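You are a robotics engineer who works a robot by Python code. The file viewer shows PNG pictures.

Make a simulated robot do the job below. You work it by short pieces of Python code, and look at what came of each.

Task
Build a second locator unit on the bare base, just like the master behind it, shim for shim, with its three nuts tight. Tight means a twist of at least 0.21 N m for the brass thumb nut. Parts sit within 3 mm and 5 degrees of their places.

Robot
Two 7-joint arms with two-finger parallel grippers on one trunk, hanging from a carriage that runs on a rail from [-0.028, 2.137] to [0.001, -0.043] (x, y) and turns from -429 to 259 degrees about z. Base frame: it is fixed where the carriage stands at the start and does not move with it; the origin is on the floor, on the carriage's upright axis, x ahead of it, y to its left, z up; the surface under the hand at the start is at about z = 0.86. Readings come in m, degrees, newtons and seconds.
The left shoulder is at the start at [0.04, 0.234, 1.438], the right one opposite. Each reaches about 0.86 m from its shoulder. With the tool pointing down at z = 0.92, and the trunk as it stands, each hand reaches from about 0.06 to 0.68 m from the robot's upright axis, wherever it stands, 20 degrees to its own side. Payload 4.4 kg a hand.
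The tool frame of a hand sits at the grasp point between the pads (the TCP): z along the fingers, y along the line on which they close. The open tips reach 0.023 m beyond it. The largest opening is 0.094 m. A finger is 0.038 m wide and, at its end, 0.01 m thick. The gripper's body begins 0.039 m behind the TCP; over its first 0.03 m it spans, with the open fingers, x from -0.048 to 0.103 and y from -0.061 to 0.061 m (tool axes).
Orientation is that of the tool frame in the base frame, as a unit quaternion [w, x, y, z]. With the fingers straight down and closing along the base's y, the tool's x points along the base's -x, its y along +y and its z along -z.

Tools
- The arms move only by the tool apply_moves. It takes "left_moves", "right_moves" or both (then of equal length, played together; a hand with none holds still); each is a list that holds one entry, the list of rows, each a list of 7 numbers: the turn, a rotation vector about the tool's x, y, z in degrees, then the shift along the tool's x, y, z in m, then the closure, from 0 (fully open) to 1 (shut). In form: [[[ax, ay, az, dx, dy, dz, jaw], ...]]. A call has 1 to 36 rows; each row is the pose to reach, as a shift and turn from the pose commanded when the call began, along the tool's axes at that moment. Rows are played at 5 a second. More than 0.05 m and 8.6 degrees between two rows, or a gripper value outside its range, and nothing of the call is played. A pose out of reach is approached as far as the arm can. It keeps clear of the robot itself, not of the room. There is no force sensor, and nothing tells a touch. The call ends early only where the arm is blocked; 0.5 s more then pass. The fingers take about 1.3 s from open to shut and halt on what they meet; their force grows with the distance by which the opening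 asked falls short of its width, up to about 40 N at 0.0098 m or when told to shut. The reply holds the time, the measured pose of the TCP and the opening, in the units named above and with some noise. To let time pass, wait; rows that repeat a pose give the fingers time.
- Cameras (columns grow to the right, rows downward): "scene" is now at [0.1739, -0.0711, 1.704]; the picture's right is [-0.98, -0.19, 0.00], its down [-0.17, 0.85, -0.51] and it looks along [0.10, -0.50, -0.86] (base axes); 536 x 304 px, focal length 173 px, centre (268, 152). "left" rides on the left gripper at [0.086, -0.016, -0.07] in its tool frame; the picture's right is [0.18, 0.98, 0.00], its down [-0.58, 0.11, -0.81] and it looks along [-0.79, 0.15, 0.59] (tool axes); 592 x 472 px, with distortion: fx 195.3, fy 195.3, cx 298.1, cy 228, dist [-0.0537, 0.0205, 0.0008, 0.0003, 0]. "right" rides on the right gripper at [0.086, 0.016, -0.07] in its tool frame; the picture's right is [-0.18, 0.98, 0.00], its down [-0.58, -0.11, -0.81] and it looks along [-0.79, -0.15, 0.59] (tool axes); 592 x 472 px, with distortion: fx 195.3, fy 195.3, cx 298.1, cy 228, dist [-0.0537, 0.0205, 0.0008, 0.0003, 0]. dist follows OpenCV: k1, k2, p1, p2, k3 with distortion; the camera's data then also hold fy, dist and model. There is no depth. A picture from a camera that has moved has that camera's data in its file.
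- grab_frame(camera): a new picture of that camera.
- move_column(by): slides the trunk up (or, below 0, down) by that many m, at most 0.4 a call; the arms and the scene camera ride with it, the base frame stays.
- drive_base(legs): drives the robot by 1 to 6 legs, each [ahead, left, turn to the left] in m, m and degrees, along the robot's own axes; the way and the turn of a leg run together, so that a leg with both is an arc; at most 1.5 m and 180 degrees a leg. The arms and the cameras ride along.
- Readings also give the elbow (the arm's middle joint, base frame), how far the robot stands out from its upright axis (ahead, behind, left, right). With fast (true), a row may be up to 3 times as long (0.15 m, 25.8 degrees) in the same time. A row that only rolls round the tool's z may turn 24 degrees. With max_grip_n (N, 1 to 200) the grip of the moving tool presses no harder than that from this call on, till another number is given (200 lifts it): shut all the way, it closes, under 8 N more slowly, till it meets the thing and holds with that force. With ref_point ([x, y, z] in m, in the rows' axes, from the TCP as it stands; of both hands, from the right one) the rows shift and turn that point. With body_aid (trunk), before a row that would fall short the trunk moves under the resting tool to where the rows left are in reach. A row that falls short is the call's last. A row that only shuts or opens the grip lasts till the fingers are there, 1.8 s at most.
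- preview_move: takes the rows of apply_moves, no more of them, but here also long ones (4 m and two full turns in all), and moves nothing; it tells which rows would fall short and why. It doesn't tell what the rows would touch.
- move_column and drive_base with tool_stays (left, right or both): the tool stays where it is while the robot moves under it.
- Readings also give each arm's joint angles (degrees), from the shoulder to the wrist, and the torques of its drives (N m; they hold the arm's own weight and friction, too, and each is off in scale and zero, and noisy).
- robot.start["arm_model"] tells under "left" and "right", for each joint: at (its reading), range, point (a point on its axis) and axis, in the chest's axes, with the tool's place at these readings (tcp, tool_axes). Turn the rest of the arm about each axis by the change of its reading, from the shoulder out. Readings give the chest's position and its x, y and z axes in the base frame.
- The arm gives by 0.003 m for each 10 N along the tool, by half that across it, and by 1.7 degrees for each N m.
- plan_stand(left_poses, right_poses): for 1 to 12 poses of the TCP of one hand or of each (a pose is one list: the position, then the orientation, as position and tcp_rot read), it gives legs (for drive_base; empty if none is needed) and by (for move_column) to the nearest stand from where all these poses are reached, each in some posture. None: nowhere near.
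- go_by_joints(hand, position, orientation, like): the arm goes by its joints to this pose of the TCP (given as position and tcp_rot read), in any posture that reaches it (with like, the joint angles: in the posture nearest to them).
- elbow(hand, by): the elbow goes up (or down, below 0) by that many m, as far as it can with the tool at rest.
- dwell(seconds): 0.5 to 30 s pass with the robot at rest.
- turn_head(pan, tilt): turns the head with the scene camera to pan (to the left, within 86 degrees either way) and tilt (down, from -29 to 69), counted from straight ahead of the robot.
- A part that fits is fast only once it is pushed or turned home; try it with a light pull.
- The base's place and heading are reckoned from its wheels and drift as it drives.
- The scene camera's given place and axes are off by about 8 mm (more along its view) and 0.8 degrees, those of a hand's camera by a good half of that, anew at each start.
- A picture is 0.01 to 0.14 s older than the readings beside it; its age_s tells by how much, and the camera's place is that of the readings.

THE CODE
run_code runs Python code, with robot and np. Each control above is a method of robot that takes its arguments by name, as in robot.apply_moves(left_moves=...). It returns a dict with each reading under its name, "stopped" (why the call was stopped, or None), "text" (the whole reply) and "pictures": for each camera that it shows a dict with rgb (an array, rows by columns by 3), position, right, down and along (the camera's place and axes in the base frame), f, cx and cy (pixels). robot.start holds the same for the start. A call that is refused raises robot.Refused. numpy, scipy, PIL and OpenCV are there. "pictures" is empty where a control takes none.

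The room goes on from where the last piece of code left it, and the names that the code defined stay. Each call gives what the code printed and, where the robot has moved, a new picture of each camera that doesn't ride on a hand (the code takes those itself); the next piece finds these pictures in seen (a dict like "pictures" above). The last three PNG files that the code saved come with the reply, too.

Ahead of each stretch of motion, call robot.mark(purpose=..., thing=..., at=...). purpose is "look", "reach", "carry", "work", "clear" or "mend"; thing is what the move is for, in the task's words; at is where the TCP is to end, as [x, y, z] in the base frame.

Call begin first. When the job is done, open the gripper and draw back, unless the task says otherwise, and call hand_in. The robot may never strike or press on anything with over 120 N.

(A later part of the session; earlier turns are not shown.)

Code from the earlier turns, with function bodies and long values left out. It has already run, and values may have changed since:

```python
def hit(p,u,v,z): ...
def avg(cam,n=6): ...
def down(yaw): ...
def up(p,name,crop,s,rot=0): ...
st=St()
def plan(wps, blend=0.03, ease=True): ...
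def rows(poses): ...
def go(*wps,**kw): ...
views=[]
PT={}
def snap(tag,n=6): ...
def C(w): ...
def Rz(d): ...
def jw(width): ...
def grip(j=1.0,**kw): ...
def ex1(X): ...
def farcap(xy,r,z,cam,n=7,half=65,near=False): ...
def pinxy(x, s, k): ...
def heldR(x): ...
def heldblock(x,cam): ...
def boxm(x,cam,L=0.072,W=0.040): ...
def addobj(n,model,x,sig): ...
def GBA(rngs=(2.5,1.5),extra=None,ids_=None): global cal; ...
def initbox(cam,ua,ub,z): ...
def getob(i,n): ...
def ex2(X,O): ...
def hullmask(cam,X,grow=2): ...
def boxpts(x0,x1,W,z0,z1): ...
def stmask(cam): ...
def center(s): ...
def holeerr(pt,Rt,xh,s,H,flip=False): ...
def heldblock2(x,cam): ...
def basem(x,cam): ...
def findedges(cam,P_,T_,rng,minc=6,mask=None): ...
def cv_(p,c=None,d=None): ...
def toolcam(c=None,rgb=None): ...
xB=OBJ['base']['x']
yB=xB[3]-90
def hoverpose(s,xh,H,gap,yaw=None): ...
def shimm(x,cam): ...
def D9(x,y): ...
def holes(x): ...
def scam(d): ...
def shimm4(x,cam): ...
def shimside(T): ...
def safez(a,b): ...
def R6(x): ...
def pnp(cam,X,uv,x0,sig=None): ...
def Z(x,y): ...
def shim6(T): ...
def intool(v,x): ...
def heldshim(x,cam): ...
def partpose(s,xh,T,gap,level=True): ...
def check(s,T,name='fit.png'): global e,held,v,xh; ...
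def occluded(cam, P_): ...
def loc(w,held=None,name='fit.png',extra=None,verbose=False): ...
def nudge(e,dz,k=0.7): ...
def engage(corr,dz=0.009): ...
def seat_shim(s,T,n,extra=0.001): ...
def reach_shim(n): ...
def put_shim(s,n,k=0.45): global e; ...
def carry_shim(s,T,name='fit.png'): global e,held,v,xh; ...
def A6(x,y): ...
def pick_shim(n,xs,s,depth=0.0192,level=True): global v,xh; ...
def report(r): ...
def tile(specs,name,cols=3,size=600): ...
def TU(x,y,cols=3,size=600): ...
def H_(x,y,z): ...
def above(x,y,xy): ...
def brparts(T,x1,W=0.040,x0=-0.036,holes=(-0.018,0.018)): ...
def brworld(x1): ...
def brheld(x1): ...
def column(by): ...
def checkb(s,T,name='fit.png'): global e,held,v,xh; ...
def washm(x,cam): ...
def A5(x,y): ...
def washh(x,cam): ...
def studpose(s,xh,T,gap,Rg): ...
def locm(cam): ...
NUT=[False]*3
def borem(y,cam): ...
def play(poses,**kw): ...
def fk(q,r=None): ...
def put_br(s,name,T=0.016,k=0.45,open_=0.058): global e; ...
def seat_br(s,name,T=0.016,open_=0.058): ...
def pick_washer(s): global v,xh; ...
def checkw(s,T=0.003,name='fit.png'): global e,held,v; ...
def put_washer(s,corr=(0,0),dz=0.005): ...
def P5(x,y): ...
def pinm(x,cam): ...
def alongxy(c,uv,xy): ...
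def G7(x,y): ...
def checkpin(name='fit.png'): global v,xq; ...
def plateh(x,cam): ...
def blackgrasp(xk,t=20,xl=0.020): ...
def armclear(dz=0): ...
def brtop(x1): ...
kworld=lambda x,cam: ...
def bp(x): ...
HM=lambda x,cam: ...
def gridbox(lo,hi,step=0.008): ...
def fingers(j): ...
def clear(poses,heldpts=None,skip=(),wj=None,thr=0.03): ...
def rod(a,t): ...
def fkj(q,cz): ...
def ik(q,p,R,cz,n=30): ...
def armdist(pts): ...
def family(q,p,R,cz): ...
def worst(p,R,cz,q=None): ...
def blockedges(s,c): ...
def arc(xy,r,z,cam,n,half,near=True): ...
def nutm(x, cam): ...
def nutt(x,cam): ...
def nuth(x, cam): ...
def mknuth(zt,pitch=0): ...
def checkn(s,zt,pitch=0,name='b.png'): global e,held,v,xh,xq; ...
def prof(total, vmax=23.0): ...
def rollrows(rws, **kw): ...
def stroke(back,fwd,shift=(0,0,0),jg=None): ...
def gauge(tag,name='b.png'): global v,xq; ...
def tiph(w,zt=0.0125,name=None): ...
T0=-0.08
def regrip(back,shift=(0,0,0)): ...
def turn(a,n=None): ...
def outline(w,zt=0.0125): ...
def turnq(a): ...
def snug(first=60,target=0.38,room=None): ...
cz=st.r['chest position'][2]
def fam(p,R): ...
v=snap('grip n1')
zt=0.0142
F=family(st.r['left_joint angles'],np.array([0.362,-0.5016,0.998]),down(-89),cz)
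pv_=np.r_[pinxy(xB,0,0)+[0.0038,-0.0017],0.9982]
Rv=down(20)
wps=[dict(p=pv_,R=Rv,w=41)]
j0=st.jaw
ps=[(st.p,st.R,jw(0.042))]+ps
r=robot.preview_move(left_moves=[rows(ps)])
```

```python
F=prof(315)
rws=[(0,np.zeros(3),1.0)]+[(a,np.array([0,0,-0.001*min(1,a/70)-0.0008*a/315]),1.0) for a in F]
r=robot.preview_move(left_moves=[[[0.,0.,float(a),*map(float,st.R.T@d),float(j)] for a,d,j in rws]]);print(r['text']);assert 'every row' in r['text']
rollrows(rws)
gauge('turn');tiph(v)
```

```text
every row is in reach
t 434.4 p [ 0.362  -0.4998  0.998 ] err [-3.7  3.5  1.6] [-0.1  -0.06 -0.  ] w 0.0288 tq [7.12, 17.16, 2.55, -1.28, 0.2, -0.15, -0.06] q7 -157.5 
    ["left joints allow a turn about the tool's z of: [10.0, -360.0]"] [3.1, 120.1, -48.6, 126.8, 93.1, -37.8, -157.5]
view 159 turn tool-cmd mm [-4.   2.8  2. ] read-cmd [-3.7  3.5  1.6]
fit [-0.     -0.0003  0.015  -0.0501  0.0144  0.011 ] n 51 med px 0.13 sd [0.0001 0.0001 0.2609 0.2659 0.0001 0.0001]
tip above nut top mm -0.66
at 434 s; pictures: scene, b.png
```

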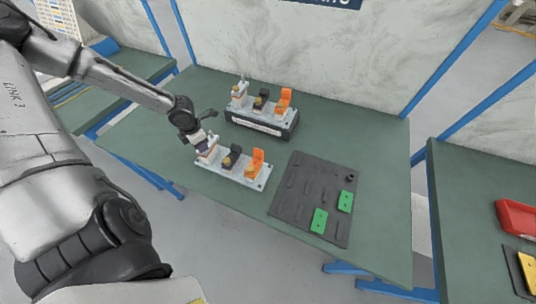

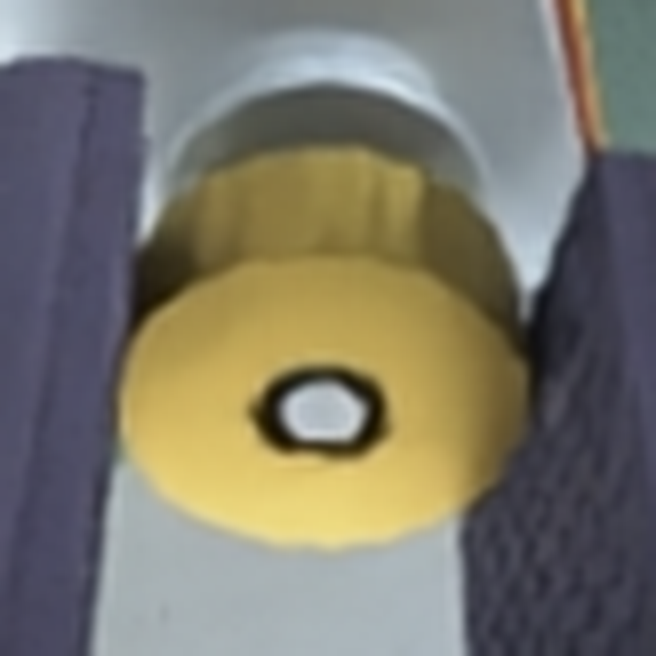

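```python
for k in range(2):
    r=stroke(320,320);gauge('turn');h=tiph(v)
    if abs(r['left_joint torques'][6]-T0)>0.11: break
```

```text
t 442.4 p [ 0.3608 -0.5001  0.9956] err [-4.9  3.2  0.3] [ 0.06 -0.1  -0.16] w 0.0291 tq [7.67, 17.71, 2.94, -1.04, 0.41, -0.12, -0.12] q7 -157.6 
    ["left joints allow a turn about the tool's z of: [10.0, -360.0]"] [3.5, 119.4, -48.8, 126.6, 92.5, -38.3, -157.6]
view 160 turn tool-cmd mm [-4.7  2.6  0.9] read-cmd [-4.9  3.2  0.3]
fit [-0.0009 -0.0002  0.0287  0.0379  0.0146  0.011 ] n 50 med px 0.12 sd [0.0001 0.0001 0.2588 0.2629 0.0001 0.0001]
tip above nut top mm 0.65
t 450.7 p [ 0.362  -0.499   0.9957] err [-3.7  4.3  1.5] [ 0.16 -0.04  0.19] w 0.0283 tq [7.96, 18.81, 4.35, -3.18, 0.05, 0.23, -0.12] q7 -157.5 
    ["left joints allow a turn about the tool's z of: [10.0, -360.0]"] [2.8, 119.5, -48.5, 126.4, 92.9, -37.9, -157.5]
view 161 turn tool-cmd mm [-3.6  3.8  1. ] read-cmd [-3.7  4.3  1.5]
fit [-0.0007 -0.0001  0.0881 -0.0128  0.0146  0.0112] n 51 med px 0.21 sd [0.0001 0.0001 0.2763 0.2682 0.0001 0.0002]
tip above nut top mm 1.68
at 451 s; pictures: scene, b.png
```

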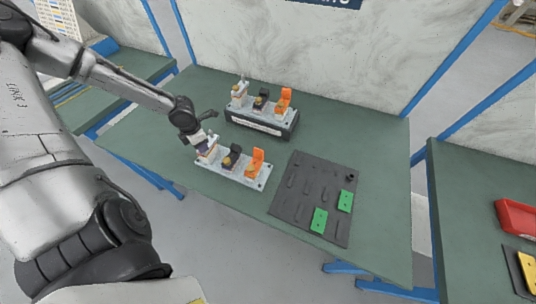

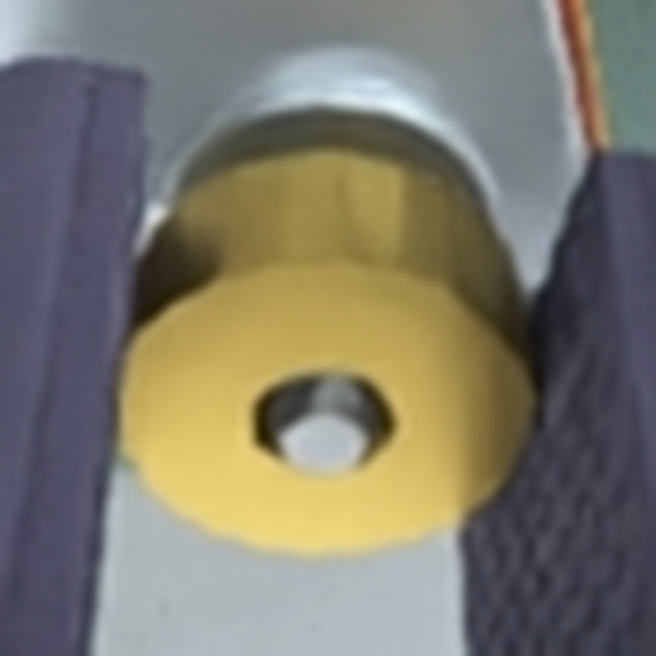

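```python
r=stroke(320,320,shift=(0,0.0005,0.0004));gauge('turn');h=tiph(v)
d=T0-r['left_joint torques'][6];print('twist',d)
regrip(320,(0,0,0.0004))
ok=snug(140 if d<0.09 and h<0.0029 else 50,target=0.39);gauge('snug');tiph(v)
```

```text
t 459.0 p [ 0.361  -0.4995  0.9961] err [-4.7  3.3  2.6] [-0.16  0.04 -0.07] w 0.029 tq [7.42, 18.12, 2.94, -0.99, 0.35, -0.25, -0.14] q7 -157.2 
    ["left joints allow a turn about the tool's z of: [10.0, -360.0]"] [3.6, 119.2, -49.0, 126.6, 92.1, -38.2, -157.2]
view 162 turn tool-cmd mm [-4.7  2.6  2.5] read-cmd [-4.7  3.3  2.6]
fit [ 0.0002 -0.0004 -0.1145  0.0051  0.0143  0.0146] n 50 med px 0.14 sd [0.0001 0.0001 0.2921 0.263  0.0001 0.0003]
tip above nut top mm 2.61
twist 0.06000000000000001
t 463.8 p [ 0.3612 -0.4992  0.9964] err [-4.5  3.6  2.5] [ 0.05 -0.22  0.18] w 0.029 tq [8.96, 15.52, 1.22, -1.8, 0.26, -0.22, 0.0] q7 154.5 
    ["left joints allow a turn about the tool's z of: [330.0, -70.0]"] [-20.5, 133.4, -42.5, 126.6, 108.2, -16.4, 154.5]
t 465.8 p [ 0.361  -0.4995  0.9959] err [-4.7  3.3  2.5] [-0.16  0.04  0.09] w 0.029 tq [7.93, 17.43, 2.32, -1.03, 0.38, -0.38, -0.15] q7 22.3 
    ["left joints allow a turn about the tool's z of: [190.0, -210.0]"] [-3.5, 122.5, -46.1, 126.6, 94.7, -32.7, 22.3]
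   total 140 twist 0.07 give 0.09
t 467.0 p [ 0.3617 -0.5003  0.9951] err [-4.   2.5  1.9] [-0.    0.11 -0.07] w 0.0289 tq [7.33, 17.62, 3.12, -0.74, 0.25, -0.24, -0.23] q7 -37.8 
    ["left joints allow a turn about the tool's z of: [130.0, -270.0]"] [0.0, 121.1, -47.5, 126.6, 93.7, -35.2, -37.8]
   total 200 twist 0.15 give -0.07
t 468.2 p [ 0.3608 -0.5008  0.9959] err [-4.9  2.   2.9] [-0.15 -0.05  0.64] w 0.0282 tq [7.56, 17.77, 2.79, -0.61, 0.15, -0.22, -0.41] q7 -94.3 
    ["left joints allow a turn about the tool's z of: [70.0, -320.0]"] [1.8, 119.9, -48.2, 126.7, 92.3, -36.8, -94.3]
   total 258.0 twist 0.33 give 0.64
t 469.1 p [ 0.3609 -0.5006  0.9959] err [-4.8  2.2  3. ] [-0.18  0.14  0.69] w 0.0282 tq [7.47, 17.05, 2.73, -2.03, -0.02, -0.1, -0.49] q7 -116.3 
    ["left joints allow a turn about the tool's z of: [50.0, -350.0]"] [2.6, 119.6, -48.6, 126.7, 92.1, -37.4, -116.3]
   total 280.0 twist 0.41 give 0.69
view 163 snug tool-cmd mm [-4.7  2.6  2.5] read-cmd [-4.8  2.2  3. ]
fit [ 0.0015 -0.0003 -0.3155 -0.0258  0.0142  0.0139] n 49 med px 0.2 sd [0.0001 0.0001 0.454  0.2665 0.0001 0.0003]
tip above nut top mm 3.33
at 469 s; pictures: scene, b.png
```

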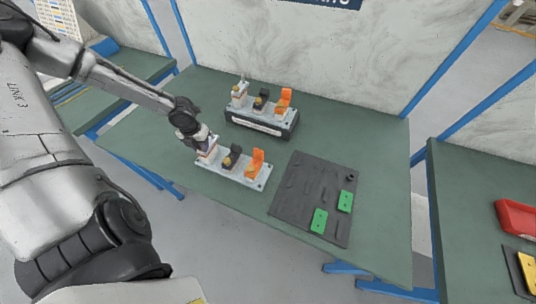

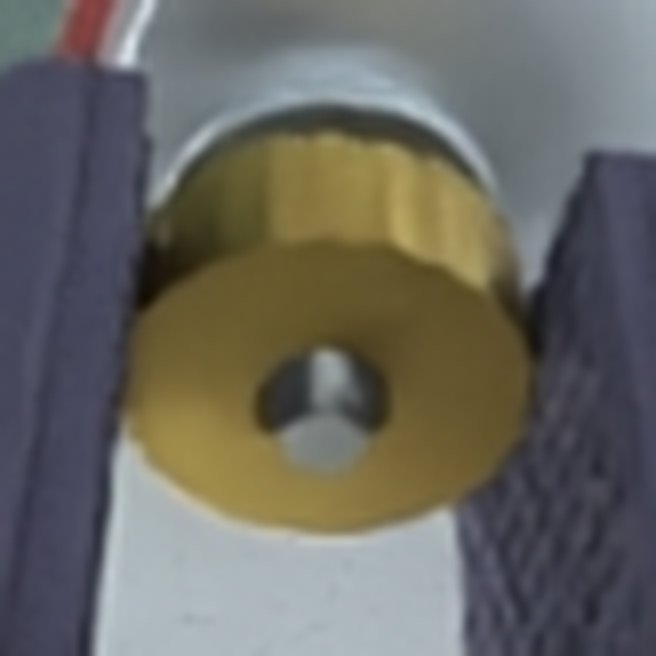

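```python
robot.mark(purpose='clear',thing='brass thumb nut',at=(st.p+[0,0,0.16]).tolist())
grip(jw(0.06));NUT[0]=True
column(0.16)
v=snap('final');up(v,'a.png',(0,0,592,472),2)
sc=avg('scene',12);up(sc,'b.png',(170,70,400,260),6)
up(views[1],'c.png',(0,0,592,472),2.5)
```

```text
t 470.0 p [ 0.3617 -0.4996  0.9947] err [-4.   3.2  1.8] [-0.18  0.14 -0.05] w 0.0602 tq [7.26, 18.6, 3.13, -2.26, 0.17, -0.09, -0.02] q7 -116.8 
t 472.5 p [ 0.3613 -0.5002  1.1526] err [-4.4  2.6 -0.3] [-0.18  0.14 -0.05] w 0.0602 tq [7.81, 18.92, 2.97, -1.97, 0.24, -0.13, -0.12] q7 -117.0 
chest 1.2495 -> 1.4058 elbow [0.486, -0.3441, 1.5758] right [-0.6055, -0.1938, 1.2236]
view 164 final tool-cmd mm [-4.4  2.1  0.1] read-cmd [-4.4  2.6 -0.3]
at 472 s; pictures: scene, a.png, b.png, c.png
```

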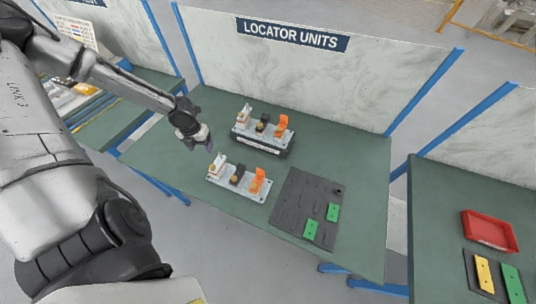

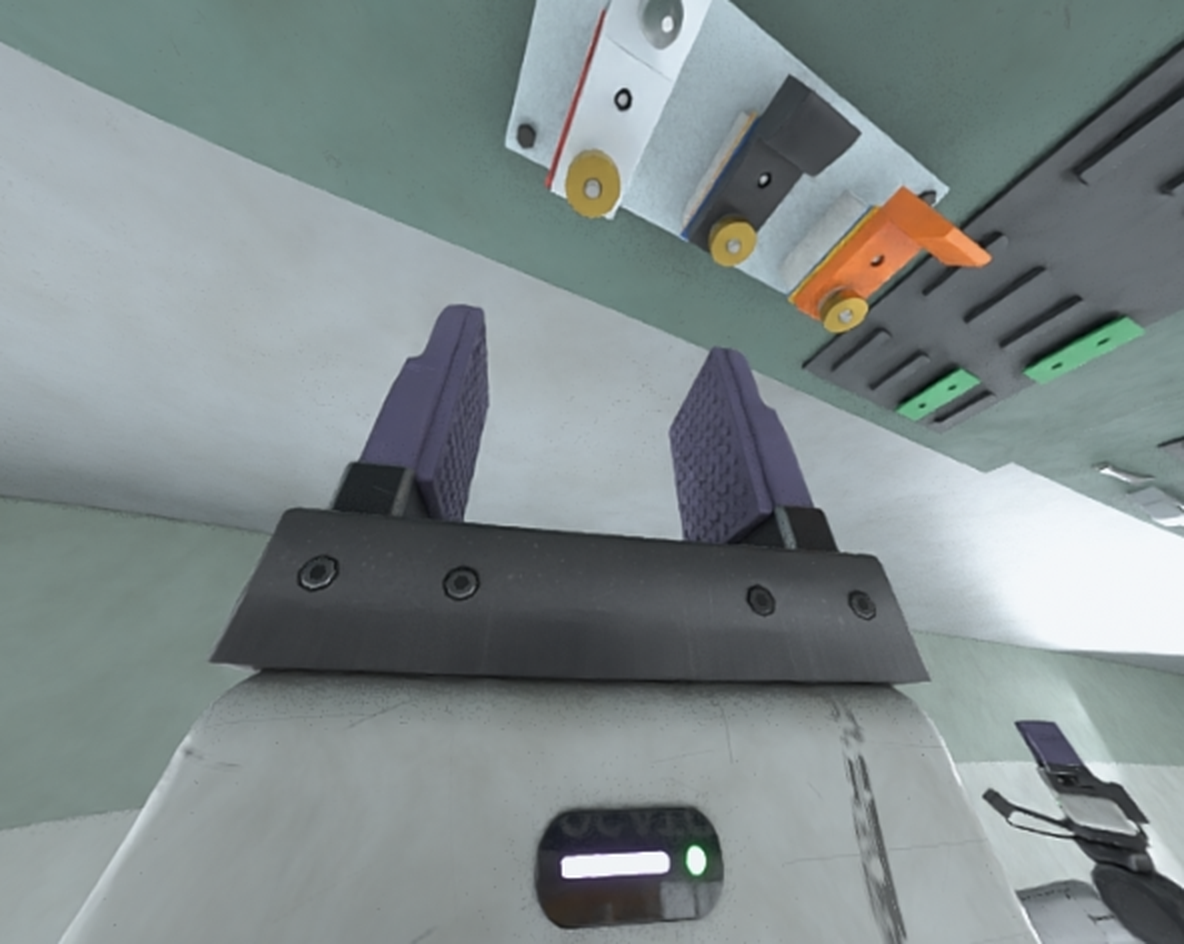

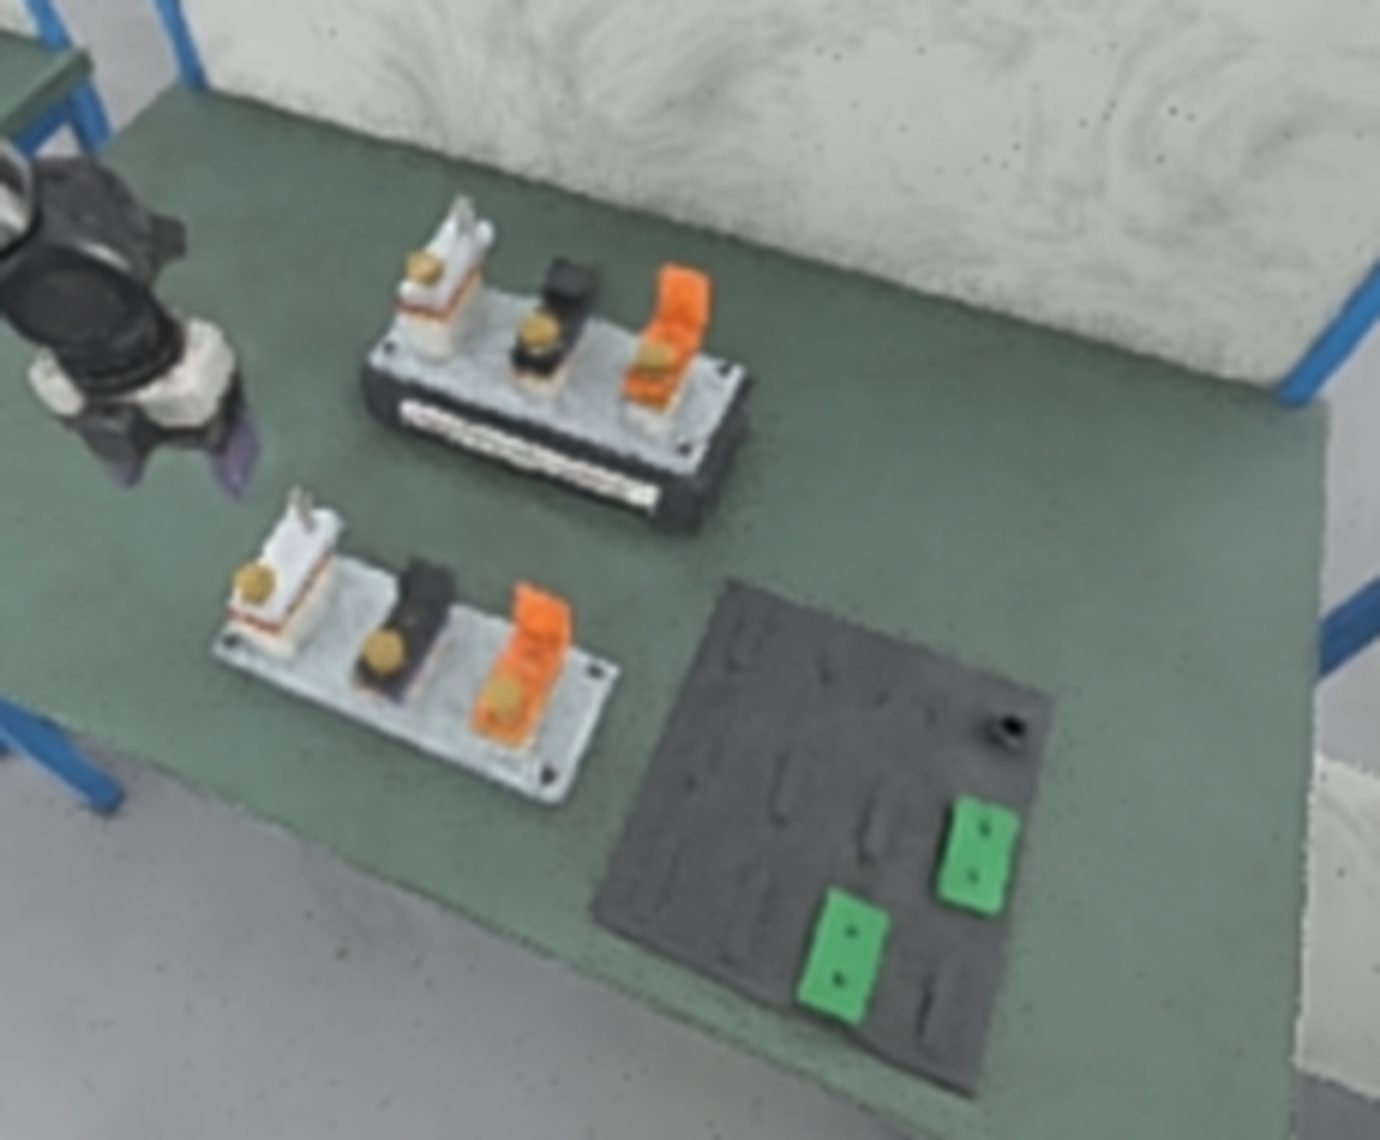

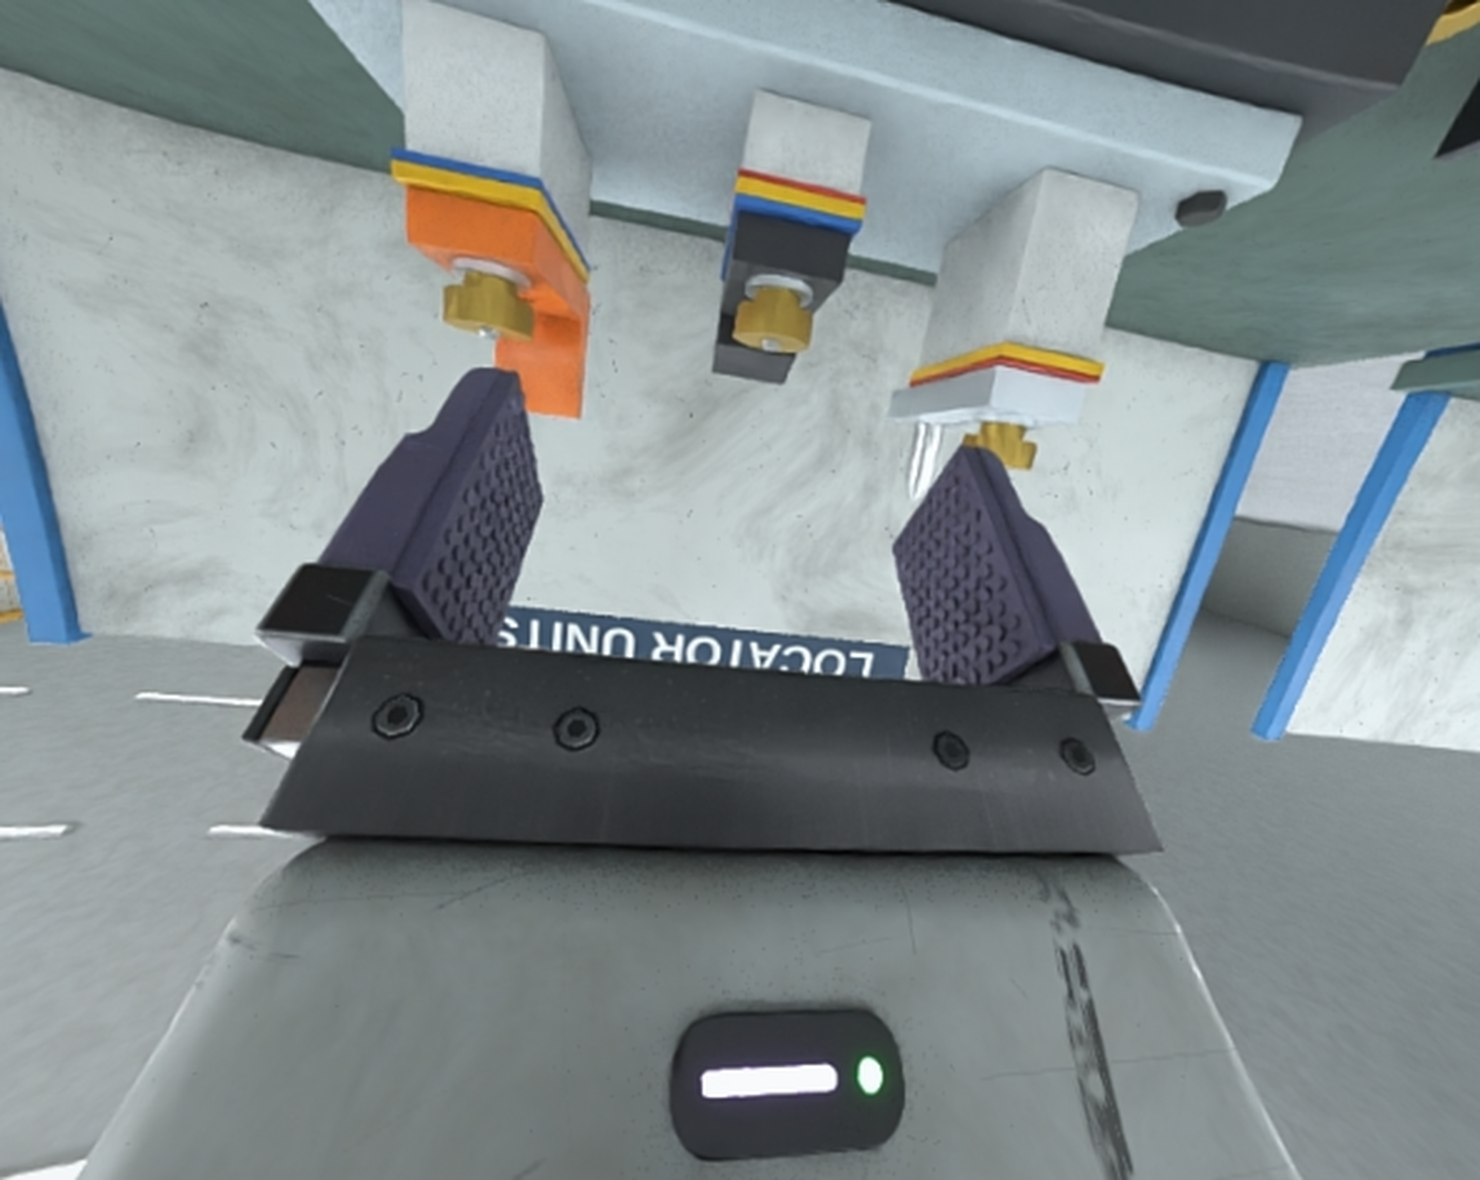

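```python
def tri2(obs):
    A=np.zeros((3,3));b=np.zeros(3)
    for c,u,vv in obs:
        p1=hit(c,u,vv,0.9);d=p1-c['position'];d/=np.linalg.norm(d);M=np.eye(3)-np.outer(d,d);A+=M;b+=M@c['position']
    return np.linalg.solve(A,b)
tip=tri2([(C(views[158]),280/2-.25,357/2-.25),(C(views[164]),667/2-.25,23/2-.25),(C(views[151]),42/2-.25,622/2-.25)])
print('pin tip',tip,'above base',tip[2]-xB[2],'bore xy',center(0)+Rz(yB)[:2,:2]@[0.0505,0])
print(PT)
up(views[145],'a.png',(100,60,500,260),3,180);up(views[1],'b.png',(130,0,470,210),3.5,180)
```

```text
pin tip [ 0.3636 -0.5692  1.0049] above base 0.1276680892514266 bore xy [ 0.3627 -0.5702]
{'b1a': array([ 0.4214, -0.6546,  0.8928]), 'b1b': array([ 0.4275, -0.6908,  0.8928]), 'b1bl': array([ 0.4509, -0.706 ,  0.8928]), 'b1br': array([ 0.4109, -0.7133,  0.8928]), 'b1fl': array([ 0.4381, -0.6335,  0.8928]), 'b1fr': array([ 0.3977, -0.6403,  0.8928]), 'b1fr0': array([ 0.3985, -0.639 ,  0.855 ]), 'lab0': array([ 0.3892, -0.7476,  0.876 ]), 'lab1': array([ 0.3909, -0.7502,  0.907 ]), 'mbase': array([ 0.4171, -0.7588,  0.9491]), 'mblkL': array([ 0.3839, -0.7733,  0.9493]), 'mblkR': array([ 0.3459, -0.7746,  0.9495]), 'mbolt': array([ 0.4068, -0.7683,  0.9522]), 'mred': array([ 0.2676, -0.7319,  0.9961]), 'mst2': array([ 0.2549, -0.783 ,  1.0263]), 'mst3': array([ 0.1519, -0.7908,  1.0379]), 'nut2': array([ 0.4838, -0.7811,  0.8749]), 'ora': array([ 0.5081, -0.6465,  0.8736]), 'nut3': array([ 0.629 , -0.6915,  0.875 ]), 'or0': array([ 0.4857, -0.6302,  0.8613]), 'or1': array([ 0.486 , -0.6311,  0.8736]), 'or2': array([ 0.4956, -0.6699,  0.8736]), 'or3': array([ 0.5625, -0.6155,  0.8727]), 'orb': array([ 0.5433, -0.639 ,  0.8736]), 'ped0': array([ 0.435 , -0.7543,  0.8515]), 'b2a': array([ 0.465 , -0.4691,  0.9304]), 'b2b': array([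 0.4928, -0.488 ,  0.9304]), 'b3a': array([ 0.2527, -0.443 ,  0.8721]), 'b3b': array([ 0.2899, -0.4473,  0.8721]), 'boltBL': array([ 0.4066, -0.4789,  0.8809]), 'boltBR': array([ 0.1095, -0.4834,  0.8809]), 'boltTR': array([ 0.1106, -0.5792,  0.8809]), 'cBL': array([ 0.4192, -0.469 ,  0.8726]), 'cBR': array([ 0.0952, -0.4726,  0.8726]), 'cTL': array([ 0.4186, -0.5894,  0.8726]), 'cTR': array([ 0.096 , -0.5948,  0.8726]), 'r1a': array([ 0.0073, -0.5471,  0.8744]), 'r1b': array([ 0.0054, -0.583 ,  0.8743]), 'y1a': array([ 0.0082, -0.6519,  0.8766]), 'y1b': array([ 0.0086, -0.6879,  0.8766]), 'y2b': array([ 0.0221, -0.4864,  0.8738]), 'y3b': array([-0.063 , -0.5813,  0.8773])}
at 472 s; pictures: a.png, b.png
```

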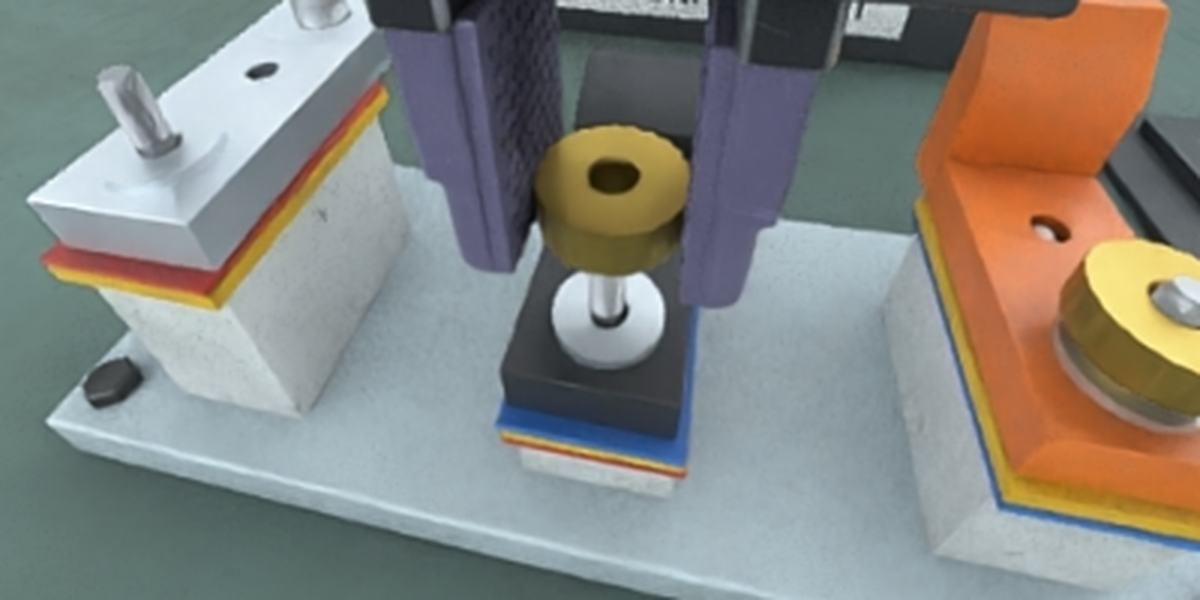

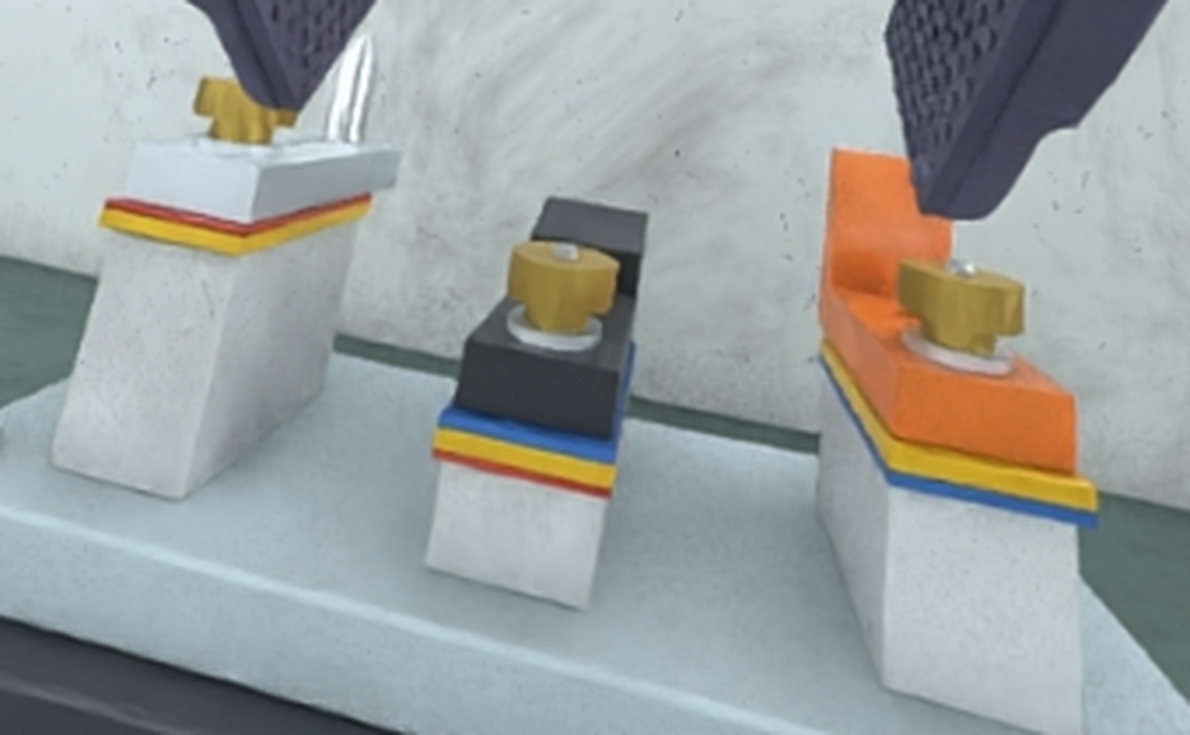

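Request:
hand_in()

```text
Handed in.
```

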